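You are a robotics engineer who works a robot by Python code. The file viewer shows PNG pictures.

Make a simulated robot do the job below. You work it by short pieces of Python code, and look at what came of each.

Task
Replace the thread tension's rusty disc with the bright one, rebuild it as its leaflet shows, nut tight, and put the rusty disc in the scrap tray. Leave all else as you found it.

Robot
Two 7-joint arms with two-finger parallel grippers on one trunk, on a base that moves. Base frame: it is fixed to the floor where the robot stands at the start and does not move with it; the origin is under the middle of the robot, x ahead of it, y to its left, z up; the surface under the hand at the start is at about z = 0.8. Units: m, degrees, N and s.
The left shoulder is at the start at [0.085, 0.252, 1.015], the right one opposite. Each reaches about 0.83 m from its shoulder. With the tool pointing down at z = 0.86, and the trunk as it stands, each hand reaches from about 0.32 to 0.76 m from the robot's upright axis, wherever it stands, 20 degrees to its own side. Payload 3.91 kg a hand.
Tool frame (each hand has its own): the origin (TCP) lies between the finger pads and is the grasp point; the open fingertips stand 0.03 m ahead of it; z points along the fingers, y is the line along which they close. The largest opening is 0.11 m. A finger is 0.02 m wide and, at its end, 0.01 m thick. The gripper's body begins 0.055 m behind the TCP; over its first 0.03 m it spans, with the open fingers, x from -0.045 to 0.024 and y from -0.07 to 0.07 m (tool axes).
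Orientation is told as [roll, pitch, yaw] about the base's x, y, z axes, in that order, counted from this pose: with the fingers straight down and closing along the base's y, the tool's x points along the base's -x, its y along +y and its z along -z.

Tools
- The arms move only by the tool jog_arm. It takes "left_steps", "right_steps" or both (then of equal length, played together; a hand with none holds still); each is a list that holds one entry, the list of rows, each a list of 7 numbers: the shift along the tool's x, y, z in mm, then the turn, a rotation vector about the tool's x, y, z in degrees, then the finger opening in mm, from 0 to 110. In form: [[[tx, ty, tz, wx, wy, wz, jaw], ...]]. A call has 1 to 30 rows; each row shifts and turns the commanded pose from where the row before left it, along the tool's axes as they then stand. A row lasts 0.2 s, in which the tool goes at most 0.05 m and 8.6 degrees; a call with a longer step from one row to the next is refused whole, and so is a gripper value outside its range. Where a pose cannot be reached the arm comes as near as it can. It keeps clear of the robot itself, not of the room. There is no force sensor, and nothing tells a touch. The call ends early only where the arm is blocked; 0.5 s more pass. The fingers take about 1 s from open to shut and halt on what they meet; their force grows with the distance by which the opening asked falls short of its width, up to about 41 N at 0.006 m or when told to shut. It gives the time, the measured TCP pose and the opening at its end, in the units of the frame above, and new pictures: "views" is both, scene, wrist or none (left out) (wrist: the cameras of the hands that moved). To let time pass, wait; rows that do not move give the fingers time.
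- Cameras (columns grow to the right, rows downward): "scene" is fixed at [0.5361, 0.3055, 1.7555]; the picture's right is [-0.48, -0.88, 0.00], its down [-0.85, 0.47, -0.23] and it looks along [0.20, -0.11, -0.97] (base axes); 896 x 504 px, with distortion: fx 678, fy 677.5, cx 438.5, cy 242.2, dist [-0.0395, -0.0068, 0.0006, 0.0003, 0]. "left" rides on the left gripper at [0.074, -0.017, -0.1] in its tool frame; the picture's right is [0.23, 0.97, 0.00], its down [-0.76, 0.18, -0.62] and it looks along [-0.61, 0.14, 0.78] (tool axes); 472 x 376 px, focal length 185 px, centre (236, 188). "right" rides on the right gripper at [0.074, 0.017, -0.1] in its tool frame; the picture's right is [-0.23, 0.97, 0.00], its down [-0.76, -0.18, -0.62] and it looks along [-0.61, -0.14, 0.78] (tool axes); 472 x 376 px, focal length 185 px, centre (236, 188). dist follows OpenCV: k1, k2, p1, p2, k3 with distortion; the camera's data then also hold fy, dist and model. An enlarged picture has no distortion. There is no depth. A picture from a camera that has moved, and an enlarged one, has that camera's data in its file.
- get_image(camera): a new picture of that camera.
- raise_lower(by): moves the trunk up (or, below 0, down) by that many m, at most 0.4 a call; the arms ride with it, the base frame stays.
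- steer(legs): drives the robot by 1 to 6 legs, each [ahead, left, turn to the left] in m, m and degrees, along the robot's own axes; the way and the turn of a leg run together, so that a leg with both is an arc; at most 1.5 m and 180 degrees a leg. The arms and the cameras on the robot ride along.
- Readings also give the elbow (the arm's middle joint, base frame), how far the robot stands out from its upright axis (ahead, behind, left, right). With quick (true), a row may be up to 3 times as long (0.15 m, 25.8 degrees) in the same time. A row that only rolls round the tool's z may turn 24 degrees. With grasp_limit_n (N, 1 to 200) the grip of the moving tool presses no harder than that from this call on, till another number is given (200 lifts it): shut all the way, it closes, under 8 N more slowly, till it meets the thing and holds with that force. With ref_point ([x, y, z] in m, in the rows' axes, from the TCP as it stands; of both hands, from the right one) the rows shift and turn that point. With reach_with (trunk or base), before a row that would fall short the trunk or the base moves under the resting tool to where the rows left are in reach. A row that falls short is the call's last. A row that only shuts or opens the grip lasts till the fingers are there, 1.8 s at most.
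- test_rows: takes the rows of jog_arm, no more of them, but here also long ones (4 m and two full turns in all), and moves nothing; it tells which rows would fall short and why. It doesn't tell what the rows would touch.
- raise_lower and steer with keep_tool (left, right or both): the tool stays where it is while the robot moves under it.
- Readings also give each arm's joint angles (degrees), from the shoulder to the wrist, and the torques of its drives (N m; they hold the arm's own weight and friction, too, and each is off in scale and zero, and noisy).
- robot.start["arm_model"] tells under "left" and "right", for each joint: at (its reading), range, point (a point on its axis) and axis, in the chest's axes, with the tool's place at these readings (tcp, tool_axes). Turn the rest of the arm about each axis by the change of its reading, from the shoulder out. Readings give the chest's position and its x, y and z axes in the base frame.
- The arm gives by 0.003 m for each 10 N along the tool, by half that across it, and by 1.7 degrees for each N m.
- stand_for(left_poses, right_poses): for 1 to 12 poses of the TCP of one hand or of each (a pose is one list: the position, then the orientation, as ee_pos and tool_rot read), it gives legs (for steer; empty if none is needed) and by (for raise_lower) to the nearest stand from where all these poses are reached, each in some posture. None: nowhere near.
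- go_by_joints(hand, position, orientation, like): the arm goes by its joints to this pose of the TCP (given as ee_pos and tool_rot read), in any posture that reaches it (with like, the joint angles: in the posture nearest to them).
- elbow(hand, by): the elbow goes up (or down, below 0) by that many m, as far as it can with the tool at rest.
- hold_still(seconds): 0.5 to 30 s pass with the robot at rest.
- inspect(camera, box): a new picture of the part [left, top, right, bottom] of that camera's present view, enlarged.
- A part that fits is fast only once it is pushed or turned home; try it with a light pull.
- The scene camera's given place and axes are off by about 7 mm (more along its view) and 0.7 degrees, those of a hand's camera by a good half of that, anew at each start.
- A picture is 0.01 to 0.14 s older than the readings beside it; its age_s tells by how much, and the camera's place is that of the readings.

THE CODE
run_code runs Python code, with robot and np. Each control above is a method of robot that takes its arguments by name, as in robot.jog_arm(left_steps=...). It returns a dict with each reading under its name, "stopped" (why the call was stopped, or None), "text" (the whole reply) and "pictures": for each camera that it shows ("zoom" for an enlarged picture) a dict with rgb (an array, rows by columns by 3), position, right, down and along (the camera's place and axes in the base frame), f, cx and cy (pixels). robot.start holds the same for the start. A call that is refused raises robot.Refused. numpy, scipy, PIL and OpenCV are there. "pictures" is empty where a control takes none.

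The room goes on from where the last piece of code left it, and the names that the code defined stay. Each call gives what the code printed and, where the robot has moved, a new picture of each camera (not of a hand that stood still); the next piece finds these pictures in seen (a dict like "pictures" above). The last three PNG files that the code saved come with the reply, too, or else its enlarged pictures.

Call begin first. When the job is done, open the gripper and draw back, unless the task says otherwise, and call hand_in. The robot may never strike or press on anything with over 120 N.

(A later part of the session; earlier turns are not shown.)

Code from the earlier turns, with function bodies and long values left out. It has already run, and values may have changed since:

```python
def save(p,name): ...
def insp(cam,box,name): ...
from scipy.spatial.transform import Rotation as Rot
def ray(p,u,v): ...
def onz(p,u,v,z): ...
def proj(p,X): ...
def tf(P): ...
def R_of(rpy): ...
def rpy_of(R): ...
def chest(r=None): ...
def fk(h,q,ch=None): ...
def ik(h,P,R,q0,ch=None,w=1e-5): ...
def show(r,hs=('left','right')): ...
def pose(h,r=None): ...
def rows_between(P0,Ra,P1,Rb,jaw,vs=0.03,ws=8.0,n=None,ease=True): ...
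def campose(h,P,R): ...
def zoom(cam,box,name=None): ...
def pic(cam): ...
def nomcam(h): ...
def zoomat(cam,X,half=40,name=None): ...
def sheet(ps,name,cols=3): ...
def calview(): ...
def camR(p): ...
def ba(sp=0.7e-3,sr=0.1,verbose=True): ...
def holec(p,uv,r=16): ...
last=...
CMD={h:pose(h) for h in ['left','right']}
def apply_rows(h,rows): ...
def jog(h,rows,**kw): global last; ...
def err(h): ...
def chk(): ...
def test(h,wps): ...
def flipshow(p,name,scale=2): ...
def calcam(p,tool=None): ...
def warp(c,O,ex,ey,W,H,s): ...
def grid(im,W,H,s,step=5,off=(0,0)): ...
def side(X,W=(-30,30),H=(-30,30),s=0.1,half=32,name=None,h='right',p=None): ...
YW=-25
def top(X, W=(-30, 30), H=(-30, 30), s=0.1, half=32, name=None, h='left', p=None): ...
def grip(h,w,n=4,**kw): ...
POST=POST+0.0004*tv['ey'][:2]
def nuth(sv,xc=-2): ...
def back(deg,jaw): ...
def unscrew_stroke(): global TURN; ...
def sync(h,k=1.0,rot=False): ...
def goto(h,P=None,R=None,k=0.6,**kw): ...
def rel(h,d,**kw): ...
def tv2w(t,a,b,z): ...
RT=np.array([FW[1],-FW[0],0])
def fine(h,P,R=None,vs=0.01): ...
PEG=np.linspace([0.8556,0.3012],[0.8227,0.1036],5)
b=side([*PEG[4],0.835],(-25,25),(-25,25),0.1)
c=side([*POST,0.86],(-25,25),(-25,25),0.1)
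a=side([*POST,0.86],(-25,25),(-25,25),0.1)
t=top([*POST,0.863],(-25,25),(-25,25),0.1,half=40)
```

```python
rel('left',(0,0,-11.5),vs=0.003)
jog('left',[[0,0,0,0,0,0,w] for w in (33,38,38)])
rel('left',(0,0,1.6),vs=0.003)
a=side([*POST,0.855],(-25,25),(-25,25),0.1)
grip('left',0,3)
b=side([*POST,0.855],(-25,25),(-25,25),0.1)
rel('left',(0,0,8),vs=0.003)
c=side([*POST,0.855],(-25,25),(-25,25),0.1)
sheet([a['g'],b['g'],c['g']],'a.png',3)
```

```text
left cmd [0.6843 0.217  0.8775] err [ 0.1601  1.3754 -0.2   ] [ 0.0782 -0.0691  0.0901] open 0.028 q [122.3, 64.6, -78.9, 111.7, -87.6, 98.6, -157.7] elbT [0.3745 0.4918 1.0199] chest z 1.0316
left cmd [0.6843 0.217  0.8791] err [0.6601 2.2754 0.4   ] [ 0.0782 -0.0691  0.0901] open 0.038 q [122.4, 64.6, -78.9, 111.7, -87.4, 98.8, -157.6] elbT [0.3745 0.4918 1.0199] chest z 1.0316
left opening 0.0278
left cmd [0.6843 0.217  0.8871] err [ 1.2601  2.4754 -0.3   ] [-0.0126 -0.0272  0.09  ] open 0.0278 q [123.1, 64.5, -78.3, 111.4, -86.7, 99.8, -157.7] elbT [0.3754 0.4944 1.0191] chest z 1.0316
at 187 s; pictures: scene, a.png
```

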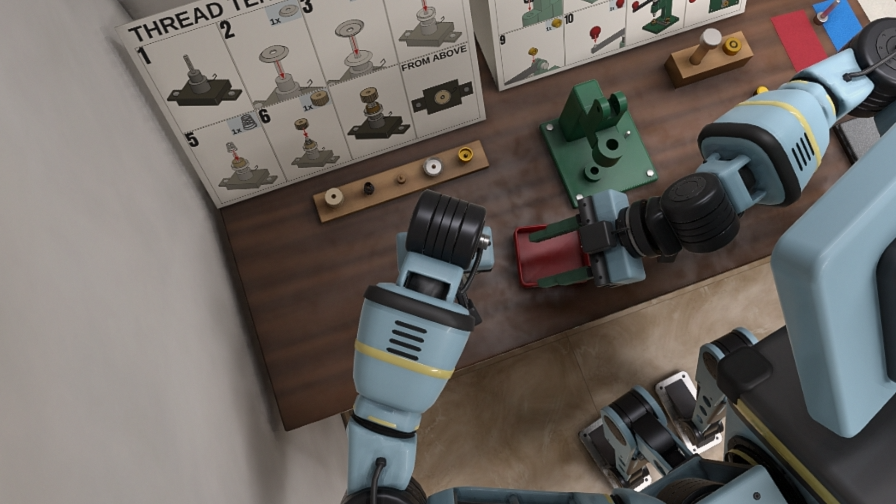

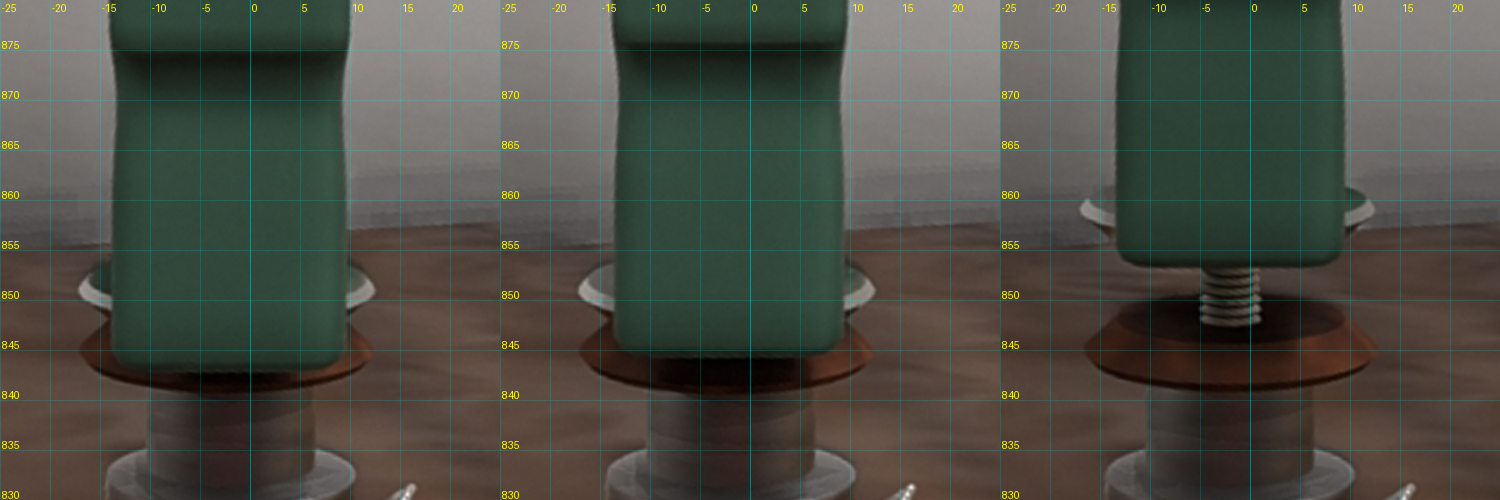

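```python
rel('left',(0,0,30),vs=0.003)
a=side([*POST,0.875],(-25,25),(-25,25),0.1); t0=top([*POST,0.889],(-25,25),(-25,25),0.1,half=40)
rel('left',(0,0,10),quiet=True)
goto('left',[*PEG[2],0.92],R_of([0,0,-10]))
fine('left',[*PEG[2],0.867])
b=side([*PEG[2],0.835],(-25,25),(-25,25),0.1); t=top([*PEG[2],0.8233],(-25,25),(-25,25),0.1,half=40)
sheet([a['g'],t0['g'],b['g'],t['g']],'a.png',2); print(b['ex'])
```

```text
left cmd [0.6843 0.217  0.9171] err [-1.5399  0.1754  0.1   ] [ 0.0782 -0.0691  0.0901] open 0.0278 q [125.6, 63.6, -76.2, 110.3, -84.3, 103.6, -157.3] elbT [0.38   0.493  1.0331] chest z 1.0316
left cmd [0.8391 0.2024 0.92  ] err [ 0.25  0.   -0.5 ] [ 0.1616 -0.2321 -0.2997] open 0.0278 q [126.8, 39.1, -78.4, 68.3, -93.4, 102.8, -161.4] elbT [0.4988 0.4138 1.041 ] chest z 1.0359
left at [0.8392 0.2024 0.867 ] err [-1.65 -1.4  -0.7 ] [ 0.0484 -0.0697 -0.1899] 0.0278 [122.8, 40.6, -79.2, 71.0, -94.8, 98.4, -160.6]
[ 0.6423 -0.7664  0.    ]
at 193 s; pictures: scene, left, a.png
```

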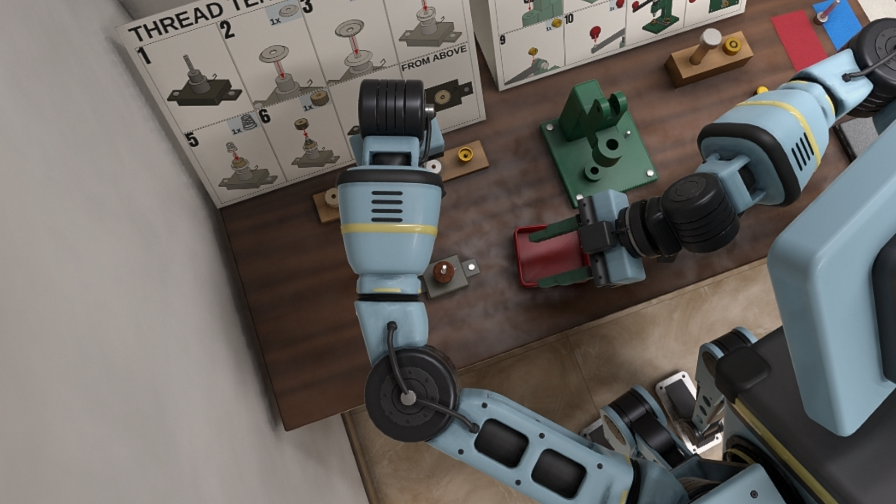

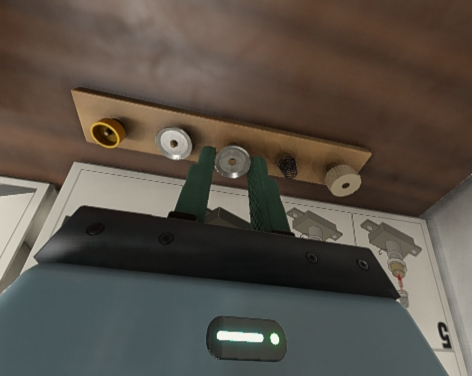

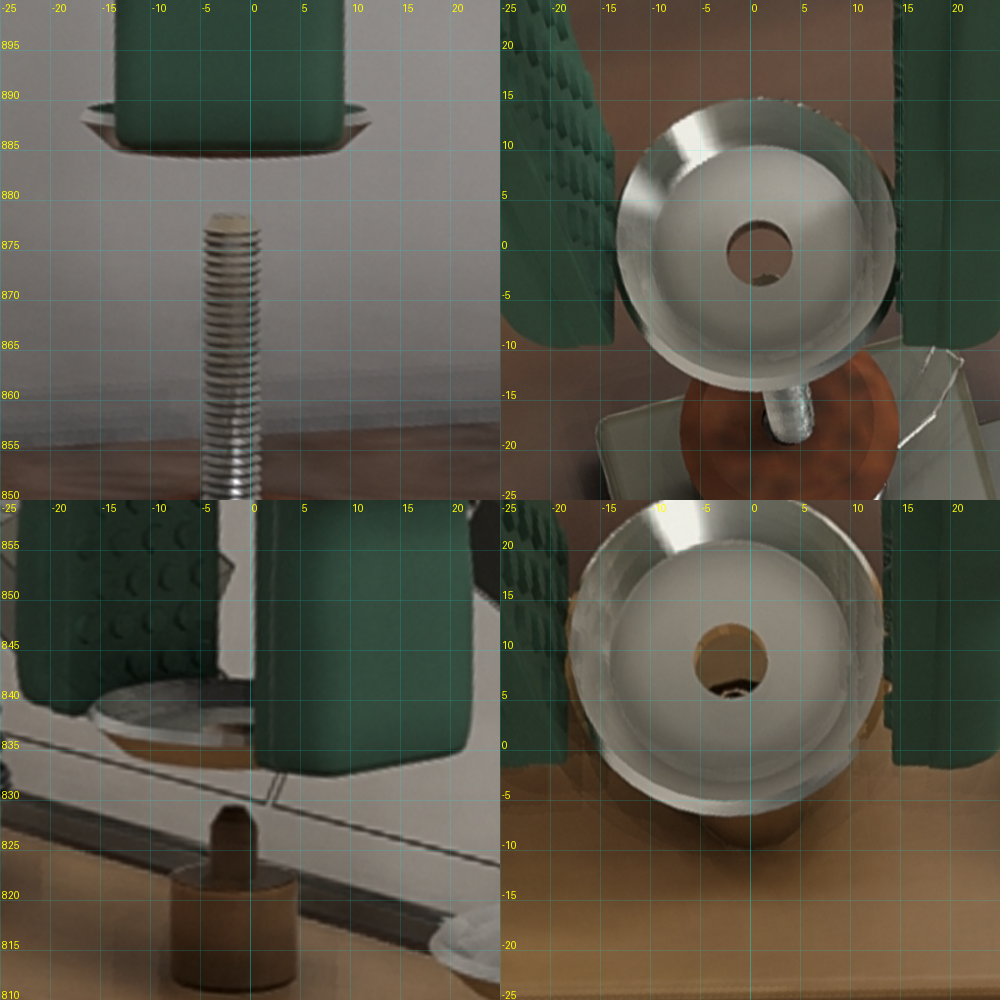

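```python
rel('left',(0,0,-6),vs=0.003,quiet=True)
t=top([*PEG[2],0.8233],(-25,25),(-25,25),0.1,half=40)
rel('left',(0,0,-6.4),vs=0.003)
a=side([*PEG[2],0.835],(-25,25),(-25,25),0.1)
sheet([t['g'],a['g']],'a.png',2)
```

```text
left cmd [0.8392 0.2024 0.8546] err [ 0.75 -1.3  -0.4 ] [ 0.0484 -0.0697 -0.1899] open 0.0278 q [121.7, 40.6, -79.4, 70.9, -95.3, 97.2, -160.6] elbT [0.4929 0.4201 1.0063] chest z 1.0286
at 195 s; pictures: scene, left, a.png
```

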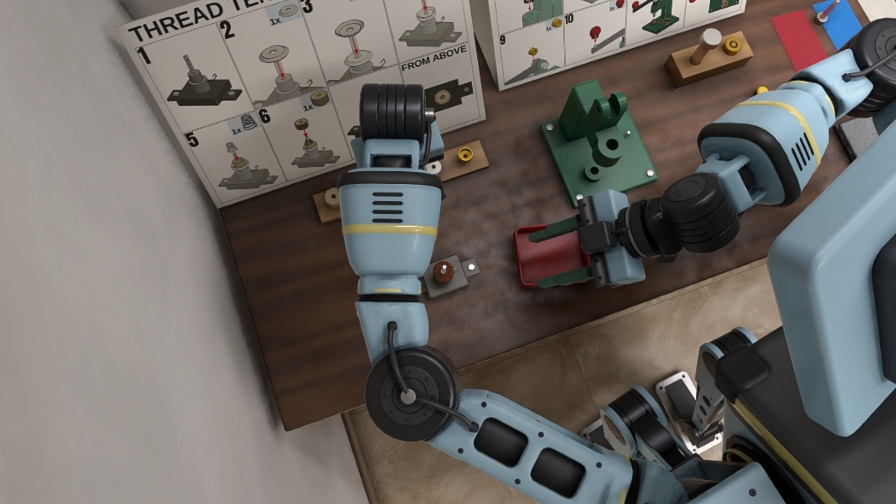

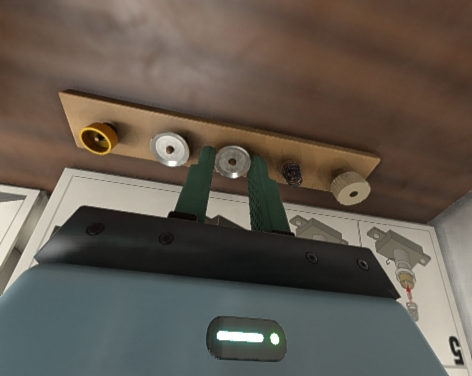

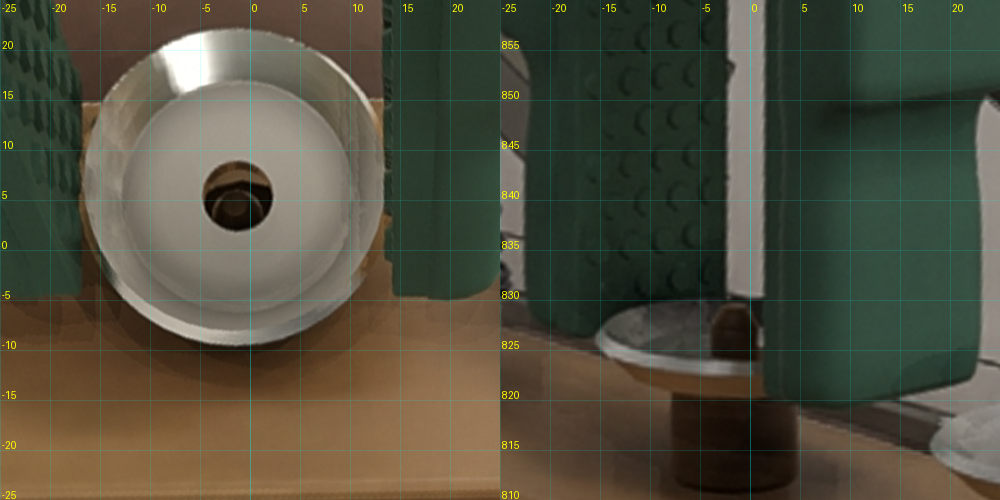

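```python
jog('left',[[0,0,0,0,0,0,w] for w in (32,36,36)])
rel('left',(0,0,15),vs=0.005,quiet=True); rel('left',(0,0,55),quiet=True)
b=side([*PEG[2],0.835],(-25,25),(-25,25),0.1)
goto('left',[*POST,0.93],R_of([0,0,YW]),jaw=40)
fine('left',[*POST,0.874])
c=side([*POST,0.855],(-25,25),(-25,25),0.1); t=top([*POST,0.845],(-25,25),(-25,25),0.1,half=40)
sheet([b['g'],c['g'],t['g']],'a.png',3)
```

```text
left cmd [0.6848 0.2179 0.93  ] err [-0.1625 -0.231  -3.    ] [-0.0842 -0.1814  0.2   ] open 0.0405 q [128.1, 63.1, -75.0, 109.8, -82.7, 105.9, -156.9] elbT [0.3835 0.4909 1.0273] chest z 1.0229
left at [0.6848 0.2179 0.874 ] err [-1.1625 -0.931  -0.8   ] [-0.0126 -0.0272  0.12  ] 0.0405 [121.9, 64.6, -76.8, 112.1, -87.5, 99.9, -157.1]
at 202 s; pictures: scene, left, a.png
```

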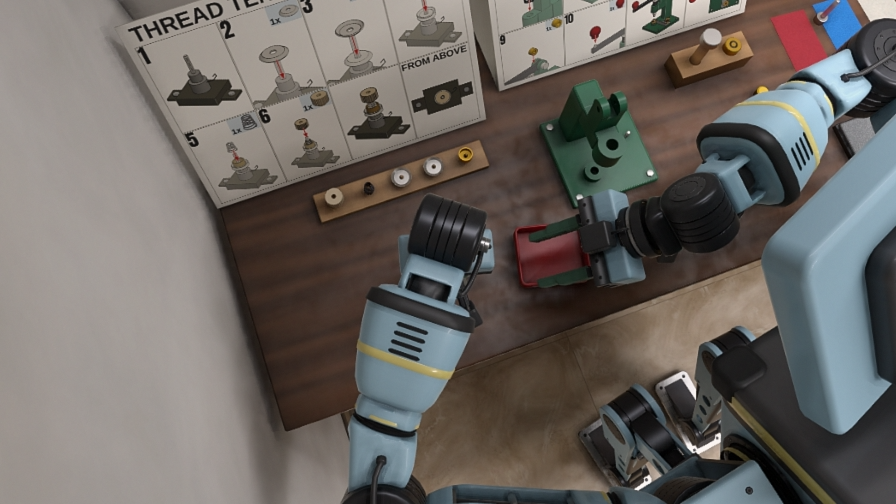

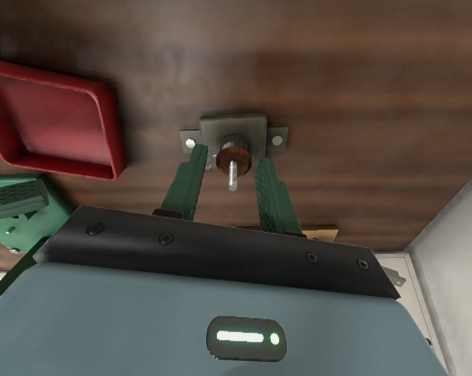

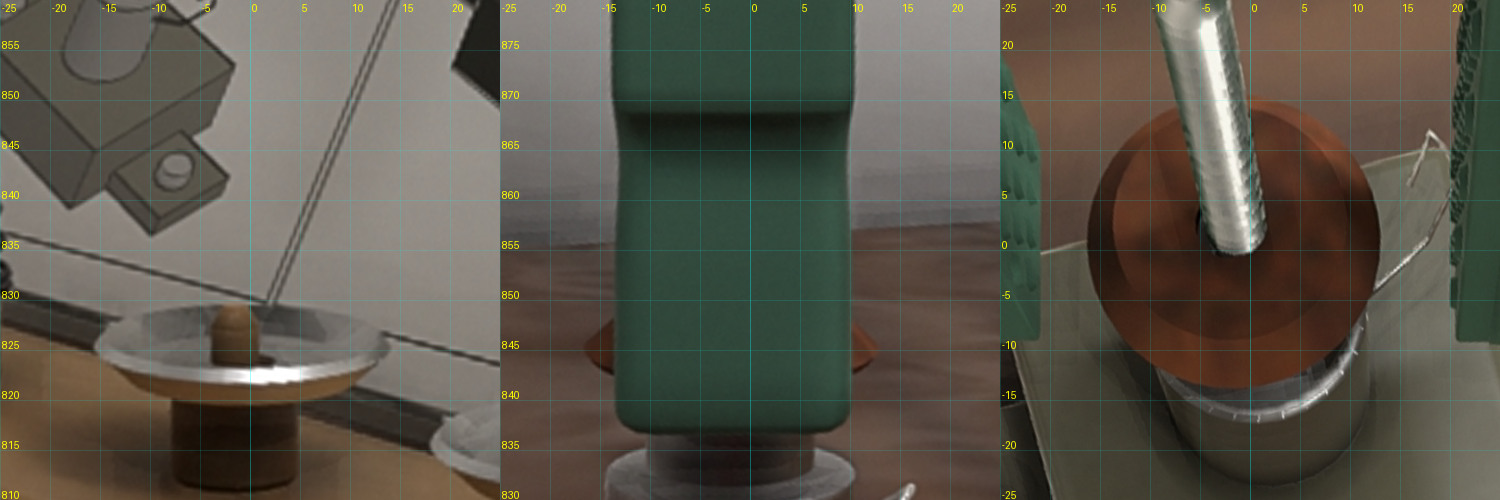

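```python
rel('left',-1.3*RT+[0,0,-1.8],vs=0.003)
grip('left',0,3)
rel('left',(0,0,20),vs=0.003,quiet=True)
a=side([*POST,0.86],(-25,25),(-30,30),0.1)
rel('left',(0,0,28),vs=0.003)
b=side([*POST,0.868],(-25,25),(-35,35),0.1); t=top([*POST,0.892],(-25,25),(-35,25),0.1,half=40)
sheet([a['g'],b['g'],t['g']],'a.png',3)
```

```text
left cmd [0.6853 0.2191 0.8722] err [-0.0119 -1.4092  0.3   ] [-0.0126 -0.0272  0.12  ] open 0.0405 q [121.7, 64.7, -76.9, 111.9, -87.7, 99.7, -157.4] elbT [0.3757 0.4952 1.0101] chest z 1.0229
left opening 0.0279
left cmd [0.6853 0.2191 0.9202] err [ 0.6881 -0.3092  0.7   ] [-0.1034  0.0147 -0.0801] open 0.0281 q [126.0, 63.0, -73.6, 109.5, -83.6, 106.0, -157.3] elbT [0.3845 0.4902 1.0227] chest z 1.0229
at 208 s; pictures: scene, left, a.png
```

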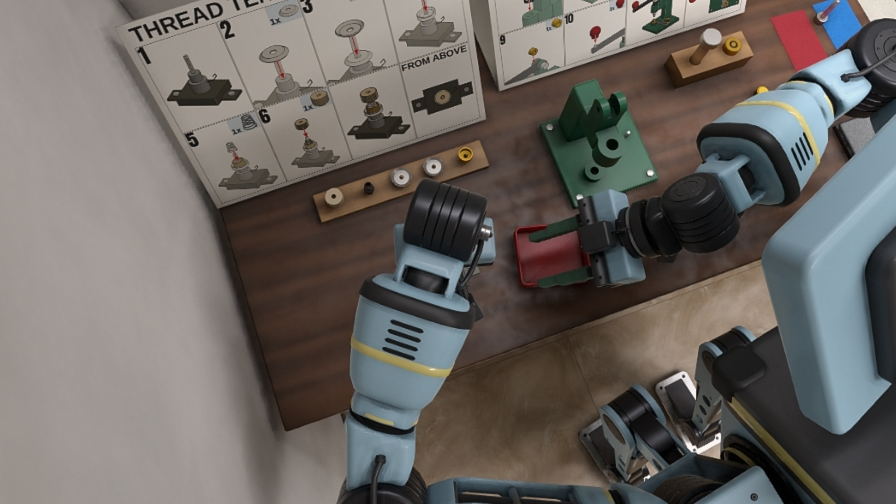

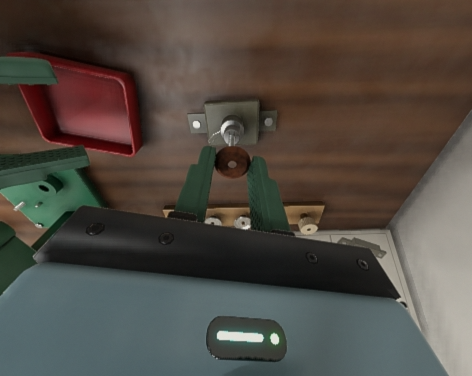

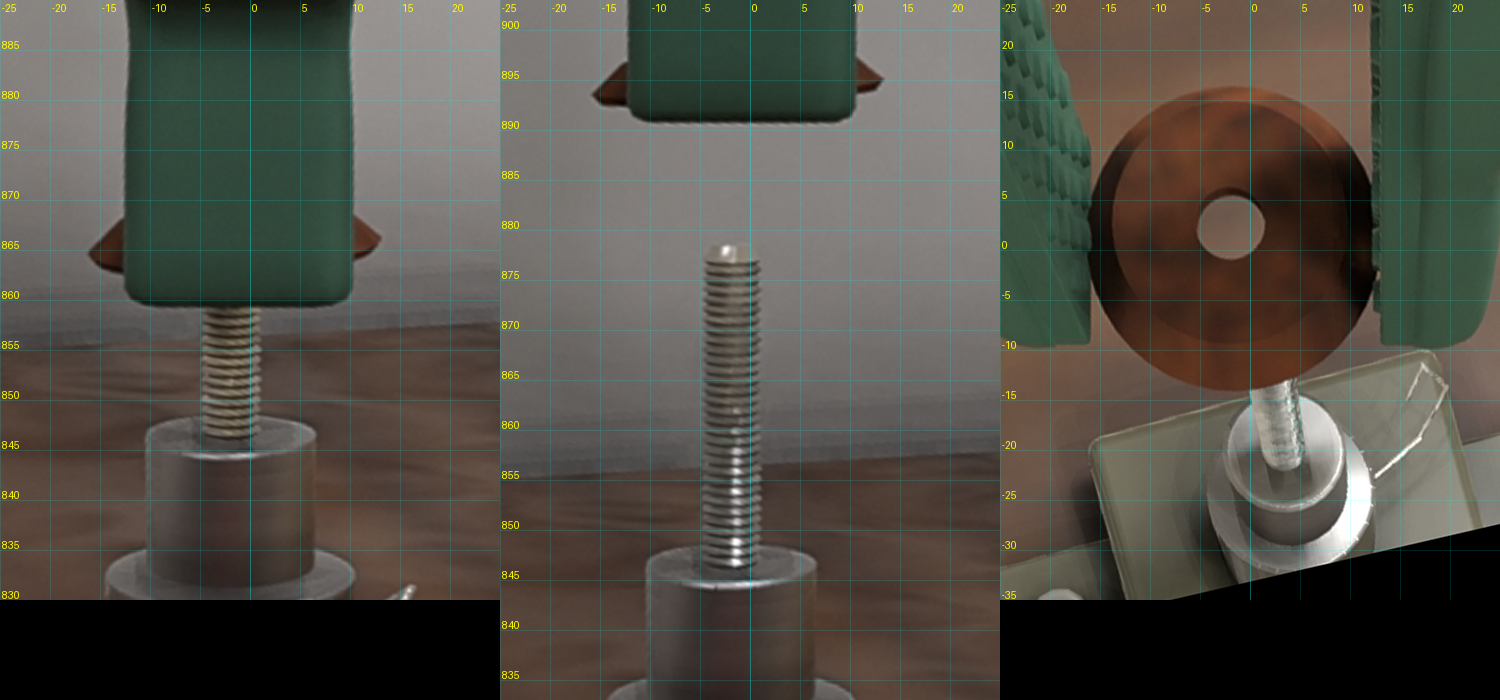

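```python
RSIDE=(np.array([0.625,0.085,0.90]),R_of([0,-50,70]))
rel('left',(0,0,10),quiet=True)
goto('right',[0.585,-0.065,0.94],R_of([0,-50,65]))
TRAY=np.array([0.635,0.069])
print(test('left',[([*TRAY,0.93],R_of([0,0,-25])),([*TRAY,0.84],R_of([0,0,-25]))]))
goto('left',[*TRAY,0.92],R_of([0,0,-25]))
t=top([*TRAY,0.805],(-70,70),(-70,70),0.2,half=90,name='a.png')
```

```text
right cmd [ 0.585 -0.065  0.94 ] err [-1.1 -1.5 -0.3] [ 0.0634 -0.1005 -0.1767] open 0.0498 q [127.4, 27.1, -81.1, 136.1, -119.5, 61.2, -126.9] elbT [ 0.6755 -0.3844  1.0286] chest z 1.0229
every row is in reach
left cmd [0.635 0.069 0.92 ] err [-1.4 -0.3 -0.2] [-0.0425 -0.0905 -0.3   ] open 0.0281 q [129.5, 46.2, -76.0, 121.5, -78.3, 103.0, -128.3] elbT [0.4685 0.4397 1.0325] chest z 1.0213
at 212 s; pictures: scene, right, left, a.png
```

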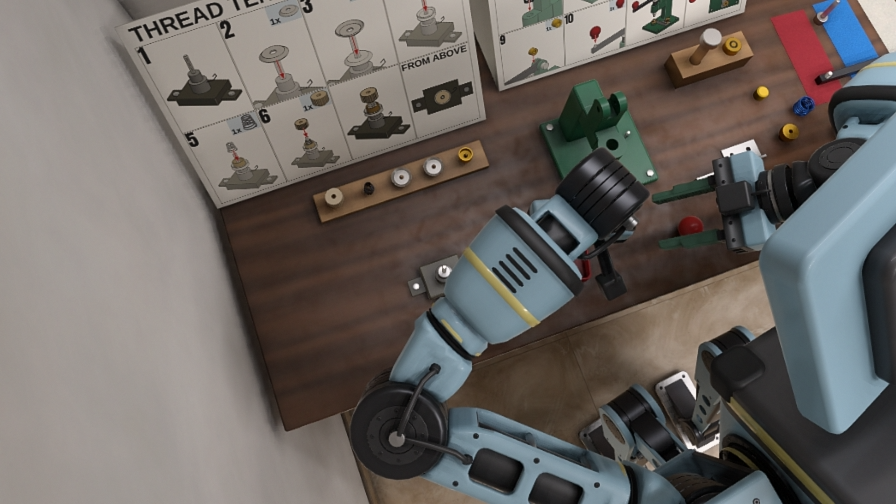

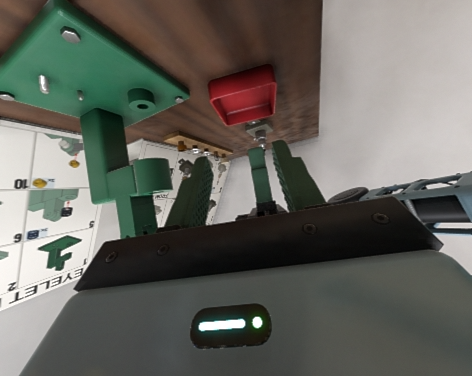

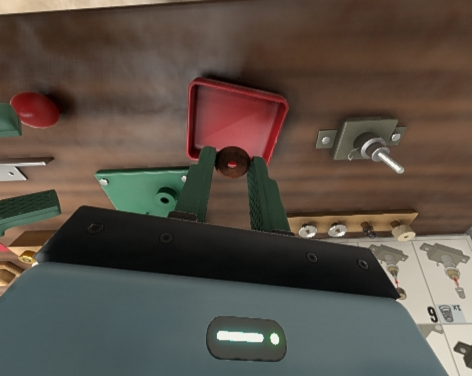

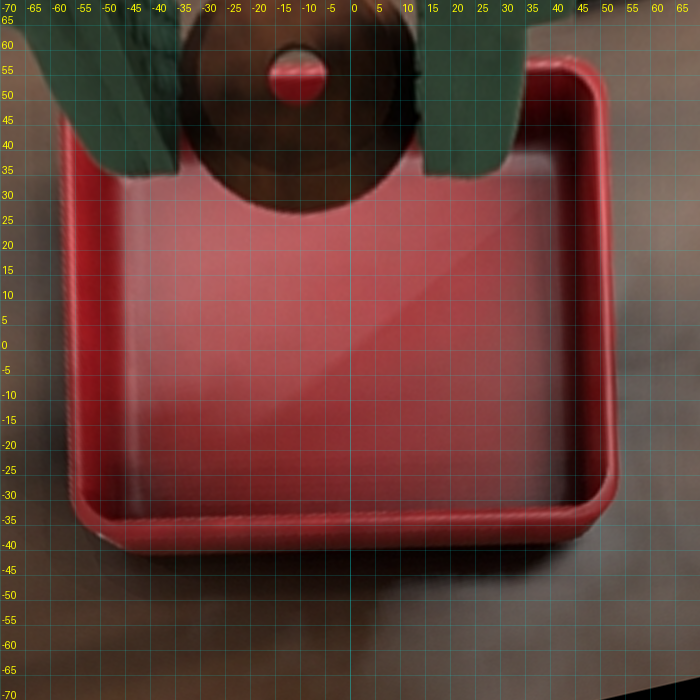

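```python
goto('left',[TRAY[0],TRAY[1]+0.001,0.855],vs=0.02,quiet=True)
goto('left',[TRAY[0],TRAY[1]+0.001,0.8385],vs=0.004)
jog('left',[[0,0,0,0,0,0,w] for w in (32,40,40)])
rel('left',(0,0,30),vs=0.01,quiet=True); rel('left',(0,0,55),quiet=True)
t=top([*TRAY,0.805],(-70,70),(-70,70),0.2,half=90,name='a.png')
```

```text
left cmd [0.635  0.07   0.8385] err [0.  0.1 1.8] [-0.0127 -0.0272 -0.09  ] open 0.0281 q [119.3, 47.8, -81.0, 124.0, -90.4, 96.2, -129.4] elbT [0.4602 0.447  0.997 ] chest z 1.0278
at 218 s; pictures: scene, left, a.png
```

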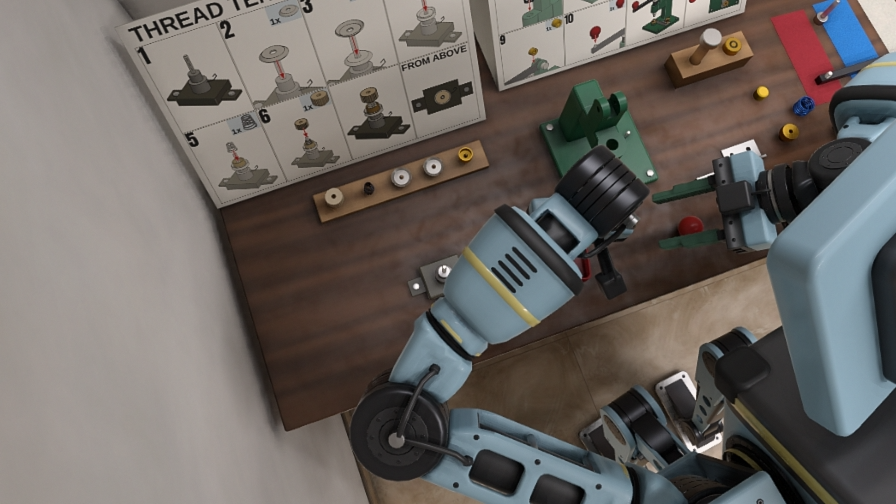

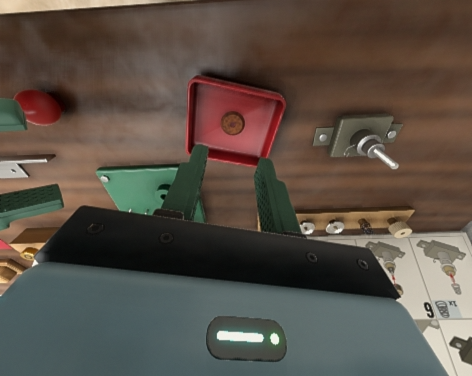

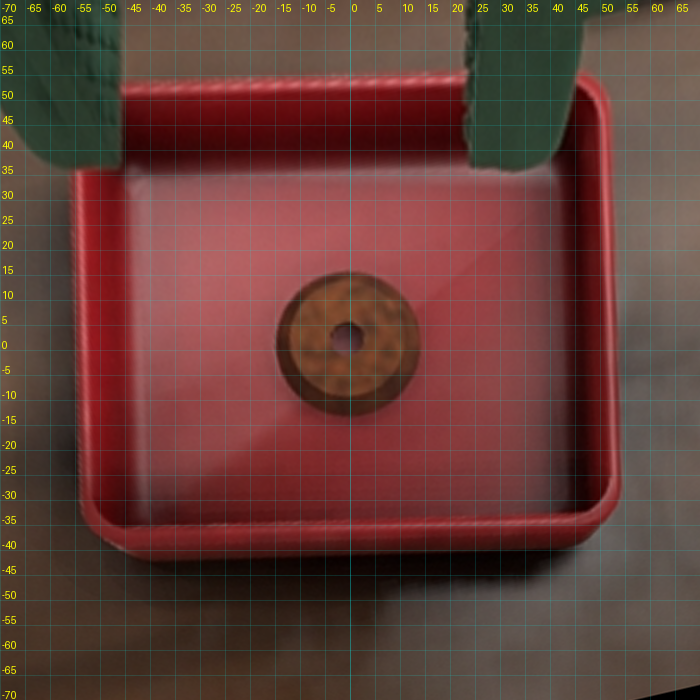

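```python
goto('left',[0.72,0.14,0.93],R_of([0,0,-15]),jaw=37,quiet=True)
goto('left',[*PEG[3],0.92],R_of([0,0,-10]))
goto('right',[0.61,0.03,0.92],R_of([0,-50,68]),quiet=True); goto('right',*RSIDE)
fine('left',[*PEG[3],0.864])
b=side([*PEG[3],0.835],(-40,40),(-25,25),0.1); t=top([*PEG[3],0.8265],(-40,40),(-25,25),0.1,half=50)
sheet([b['g'],t['g']],'a.png',2)
```

```text
left cmd [0.8309 0.153  0.92  ] err [ 1.275 -1.2   -0.2  ] [ 0.0175  0.0985 -0.1   ] open 0.0366 q [128.8, 36.1, -79.2, 72.1, -91.0, 103.4, -153.9] elbT [0.5082 0.4002 1.04  ] chest z 1.0248
right cmd [0.625 0.085 0.9  ] err [-0.5 -0.1 -0.4] [-0.0939  0.0344 -0.3   ] open 0.0498 q [123.6, 2.4, -87.4, 106.7, -123.2, 53.2, -135.3] elbT [ 0.6762 -0.2381  1.0067] chest z 1.0247
left at [0.8309 0.153  0.864 ] err [ 0.675  1.9   -1.6  ] [ 0.0985 -0.0175 -0.1   ] 0.0366 [124.3, 37.7, -81.9, 74.7, -92.6, 97.2, -153.3]
at 225 s; pictures: scene, right, left, a.png
```

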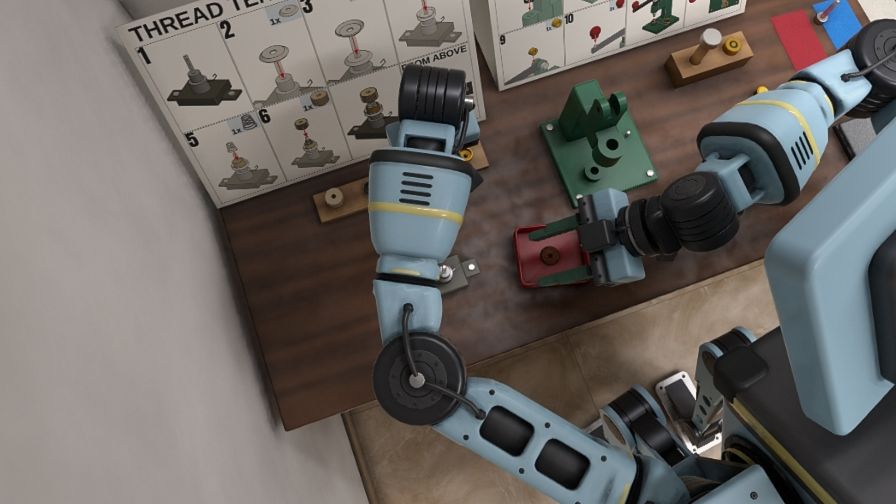

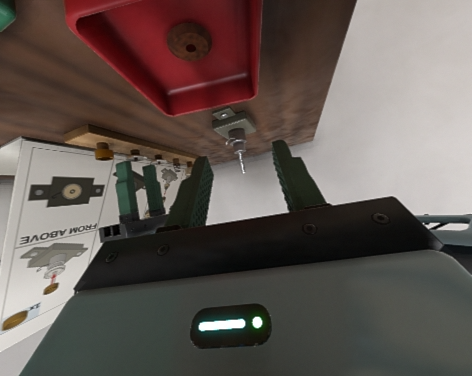

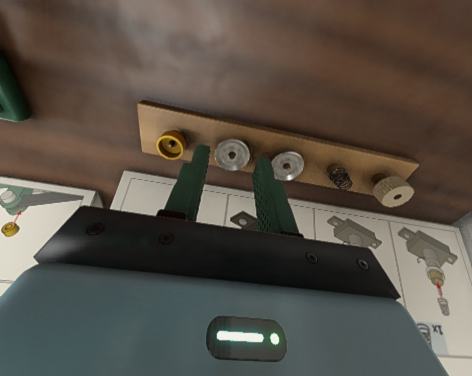

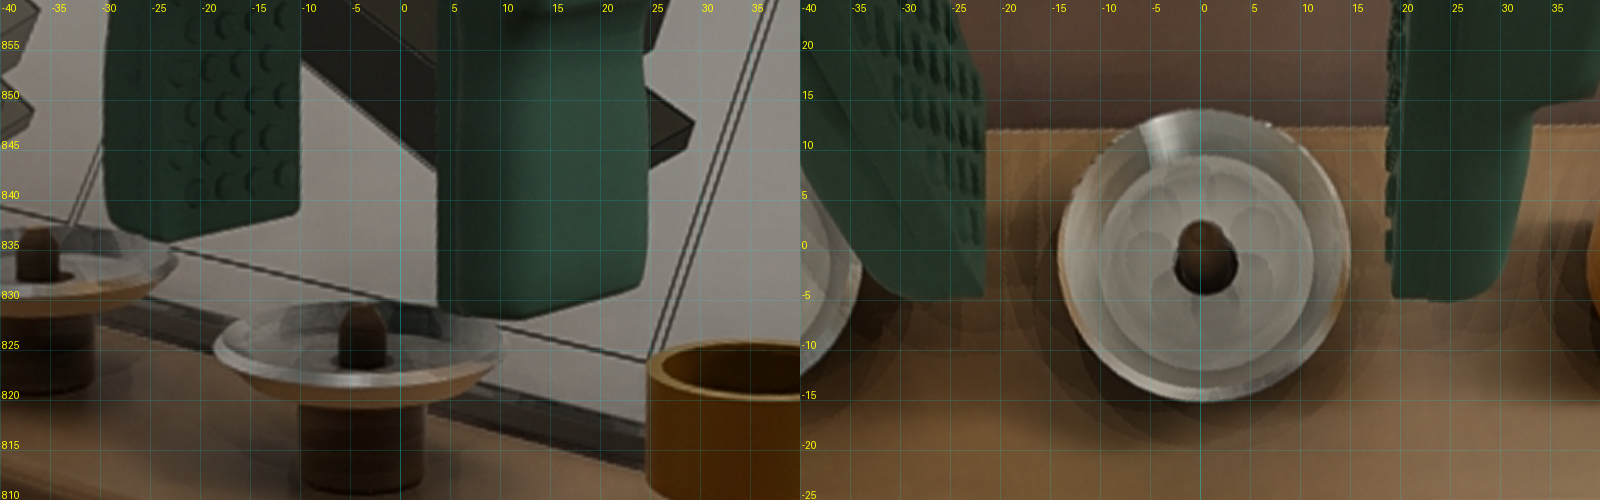

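```python
rel('left',0.3*t['ex']-0.4*t['ey']+[0,0,-12.5],vs=0.004)
a=side([*PEG[3],0.835],(-30,30),(-25,25),0.1)
grip('left',0,3,grasp_limit_n=20)
rel('left',(0,0,15),vs=0.003)
b=side([*PEG[3],0.835],(-30,30),(-25,25),0.1); t=top([*PEG[3],0.8415],(-30,30),(-25,25),0.1,half=40)
sheet([a['g'],b['g'],t['g']],'a.png',3)
```

```text
left cmd [0.8305 0.1528 0.8515] err [1.421 0.826 0.1  ] [ 0.0985 -0.0175 -0.1   ] open 0.0366 q [123.2, 37.9, -82.1, 75.2, -93.1, 96.1, -153.1] elbT [0.5034 0.4084 1.0114] chest z 1.0254
left opening 0.0284
left cmd [0.8305 0.1528 0.8665] err [-0.479  0.726 -1.1  ] [ 0.0985 -0.0175 -0.1   ] open 0.0284 q [124.4, 37.7, -81.6, 74.9, -92.6, 97.5, -153.1] elbT [0.506  0.4067 1.0168] chest z 1.0254
at 229 s; pictures: scene, left, a.png
```

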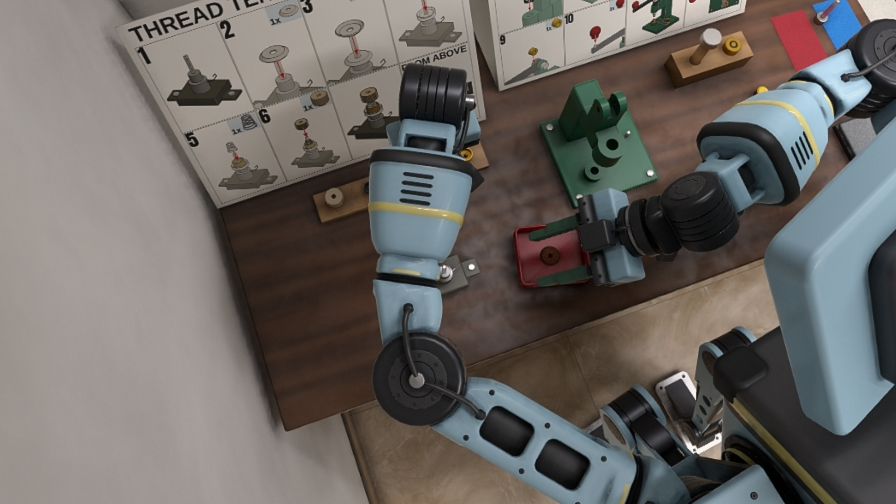

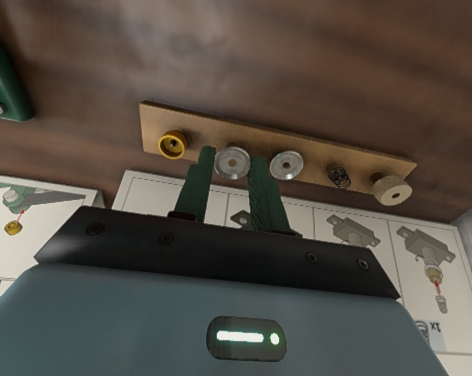

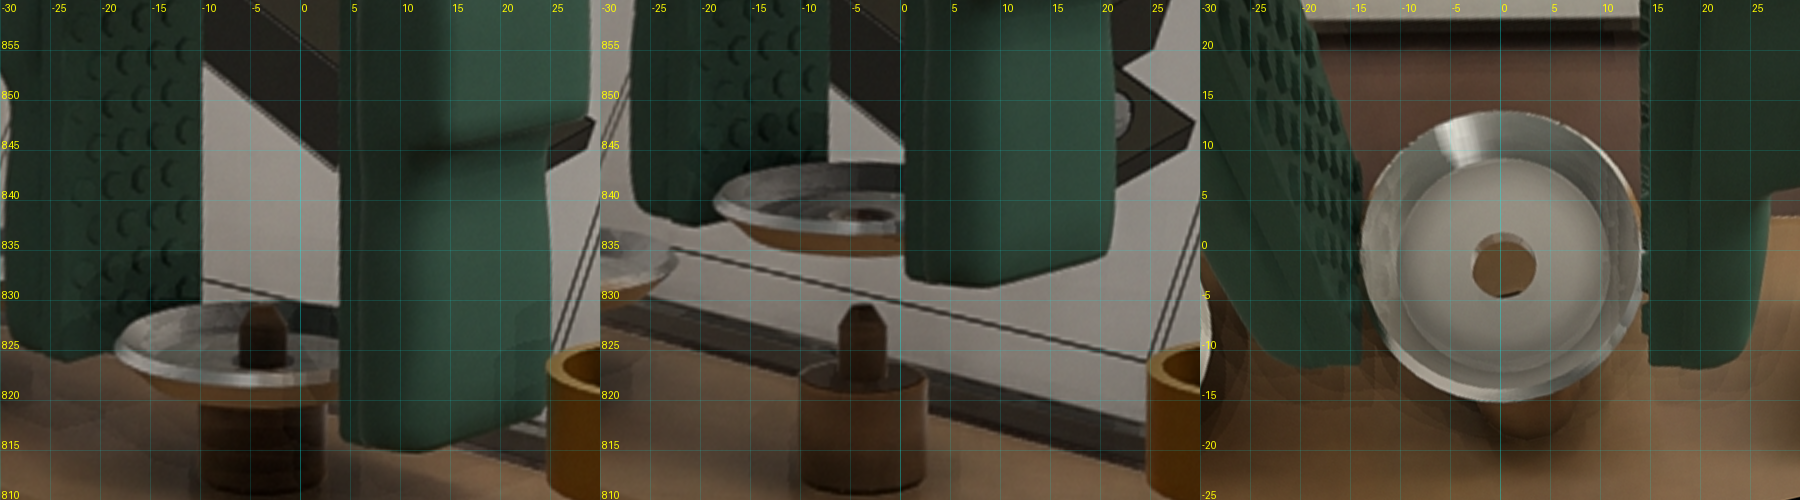

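```python
rel('left',(0,0,60),quiet=True)
D=np.array([0.62,0.14,0.95])
for az in [50,65,80]:
    u=np.array([np.cos(np.radians(az)),np.sin(np.radians(az)),0]); q=last['right_joint angles']
    for dd,pit in [(0.10,-70),(0.09,-90),(0.023,-90)]:
        q,e,el=ik('right',D-dd*u,R_of([0,pit,az]),q); print(az,dd,q.round(0),round(e,4),el)
    q,e,el=ik('left',D+[0,0,0.0275],R_of([0,0,az-90]),last['left_joint angles']); print('  left',q.round(0),round(e,4),tf(el))
```

```text
50 0.1 [ 116.   -3.  -85.  128. -162.   85. -103.] 0.0 [ 0.6151 -0.3227  0.9624]
50 0.09 [ 170.  -23. -116.  126. -164.   84.  -33.] 0.0221 [ 0.507  -0.2154  1.2139]
50 0.023 [ 167.  -23. -117.  113. -164.   70.  -38.] 0.0261 [ 0.5167 -0.2151  1.2025]
  left [ 135.   57.  -72.  122.  -71.  109. -151.] 0.0 [0.4123 0.4771 1.0577]
65 0.1 [ 112.    9.  -80.  128. -153.   62. -119.] 0.0 [ 0.6143 -0.391   0.9437]
65 0.09 [  60.   -5.  -54.  127. -164.   53. -172.] 0.004 [ 0.4431 -0.3143  0.723 ]
65 0.023 [  65.  -12.  -56.  113. -164.   47. -172.] 0.0067 [ 0.4648 -0.2754  0.7462]
  left [ 136.   57.  -73.  122.  -71.  108. -136.] 0.0 [0.4107 0.4774 1.0611]
80 0.1 [ 116.   17.  -82.  121. -132.   37. -140.] 0.0 [ 0.6124 -0.4365  0.9678]
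80 0.09 [  95.   15.  -74.  120. -153.   26. -143.] 0.0 [ 0.5761 -0.4292  0.8549]
80 0.023 [  96.    4.  -75.  108. -155.   25. -143.] 0.0 [ 0.584  -0.3644  0.8584]
  left [ 137.   57.  -75.  122.  -70.  108. -122.] 0.0 [0.4091 0.4777 1.0644]
at 230 s; pictures: scene, left
```

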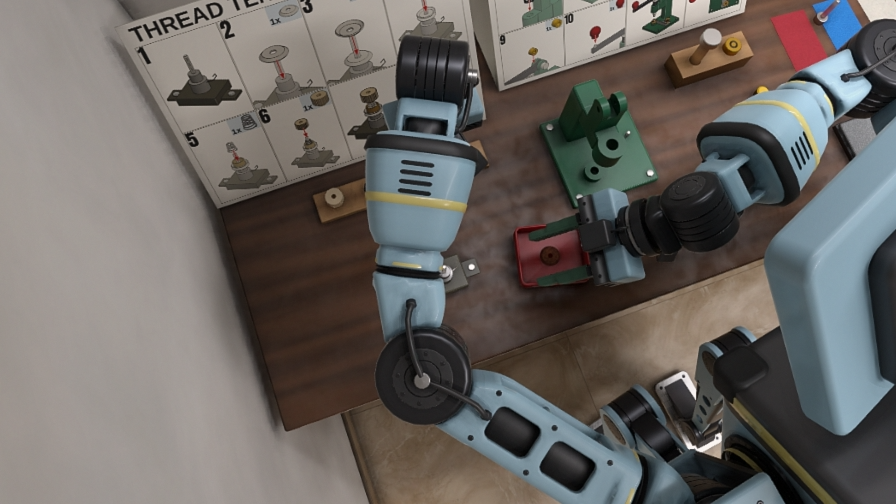

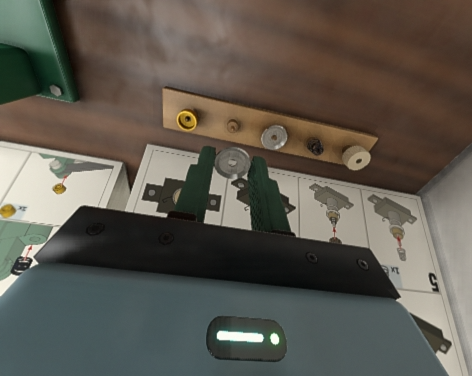

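```python
D=np.array([0.625,0.13,0.92])
RR=R_of([0,-60,80]); zR=RR[:,2]; xR=RR[:,0]; yR=RR[:,1]
RL=np.array([np.cross(zR,xR),zR,xR]).T; zL=RL[:,2]; print(rpy_of(RL))
q=last['right_joint angles']
for dd in [0.10,0.022]:
    q,e,el=ik('right',D-dd*zR,RR,q); print(q.round(0),round(e,4),el)
q=last['left_joint angles']
for dd in [0.0275,0.10]:
    q,e,el=ik('left',D-dd*zL,RL,q); print(q.round(0),round(e,4),tf(el))
RR2=RR@Rot.from_euler('z',180,degrees=True).as_matrix(); RRm=RR@Rot.from_euler('z',90,degrees=True).as_matrix()
print(test('right',[(D-0.10*zR,RR),(D-0.022*zR,RR),(D-0.022*zR,RRm),(D-0.022*zR,RR2)]))
goto('right',D-0.10*zR,RR,jaw=46)
print(test('left',[([0.72,0.15,0.95],R_of([0,0,-10])),(D-0.0275*zL,RL),(D-0.10*zL,RL)]))
```

```text
[-30.   0. -10.]
[ 125.   14.  -81.  116. -115.   44. -147.] 0.0 [ 0.6185 -0.4202  1.0195]
[ 121.    3.  -85.  104. -120.   41. -147.] 0.0 [ 0.6217 -0.3565  0.9957]
[ 125.   71.  -73.  118.  -59.   86. -139.] 0.0 [0.3427 0.5065 1.0228]
[ 131.   70.  -69.  110.  -53.   96. -141.] 0.0 [0.3419 0.5058 1.0392]
every row is in reach
right cmd [0.61   0.0447 0.97  ] err [0.3384 0.5869 1.5   ] [-0.0172 -0.0985  0.0268] open 0.0462 q [125.9, 13.6, -82.0, 115.8, -114.9, 42.9, -145.9] elbT [ 0.685  -0.3053  1.0241] chest z 1.0269
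every row is in reach
at 231 s; pictures: scene, right
```

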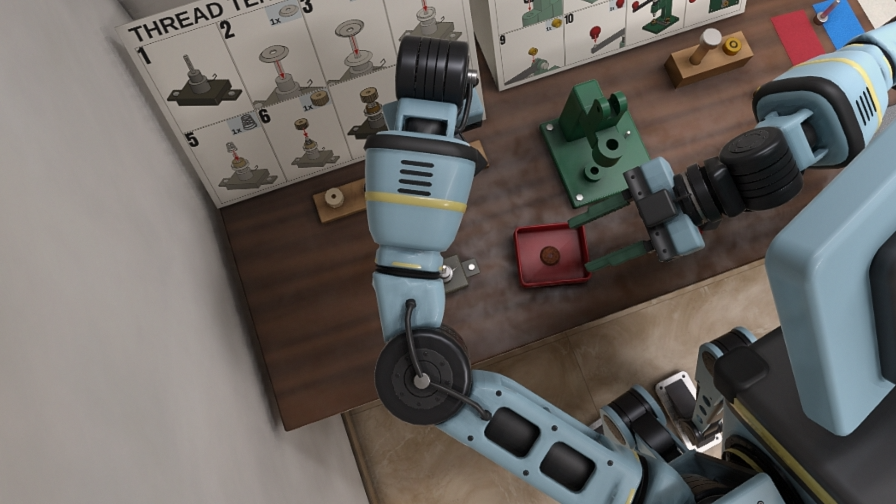

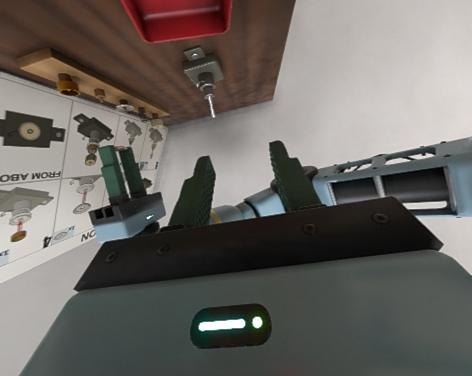

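```python
goto('left',[0.74,0.16,0.95],RL,vs=0.02,ws=5)
fine('left',D-0.0275*zL,RL,vs=0.02); show(last)
def planeview(h,O,ex,ey,W=(-35,35),H=(-35,35),s=0.1,half=50):
    p=zoomat(h,O,half); c=calcam(p,CMD[h]); im=warp(c,np.array(O,float),ex,ey,W,H,s)
    return dict(im=im,g=grid(im,W,H,s),c=c,p=p)
a=planeview('left',D,zR,yR); b=planeview('right',D,zR,yR); c=planeview('right',D,-yR,-xR)
sheet([a['g'],b['g'],c['g']],'a.png',3)
```

```text
left cmd [0.74 0.16 0.95] err [0.2 0.8 0.8] [-0.1628  0.2313  0.3003] open 0.0284 q [119.8, 55.1, -65.5, 90.0, -65.5, 96.4, -149.4] elbT [0.4238 0.4732 1.0083] chest z 1.0269
left at [0.6274 0.1435 0.9438] err [ 0.4123 -0.3411 -1.0157] [ 0.  -0.  -0.1] 0.0284 [117.9, 69.5, -64.1, 117.5, -60.1, 88.6, -138.1]
left [0.6278 0.1432 0.9428] [-30.0, 0.0, -10.1] open 0.0284 q [117.9, 69.5, -64.1, 117.5, -60.1, 88.6, -138.1] elbowT [0.3457 0.5025 1.0103]
right [0.6106 0.0451 0.9711] [0.0, -60.0, 79.9] open 0.0462 q [126.3, 13.5, -81.7, 115.8, -114.5, 43.1, -145.9] elbowT [ 0.6814 -0.3085  1.0227]
t 234.4 stopped None base [0.1995, -0.1197, 0.2] chest [0.2721, -0.1183, 1.0243]
at 234 s; pictures: scene, left
```

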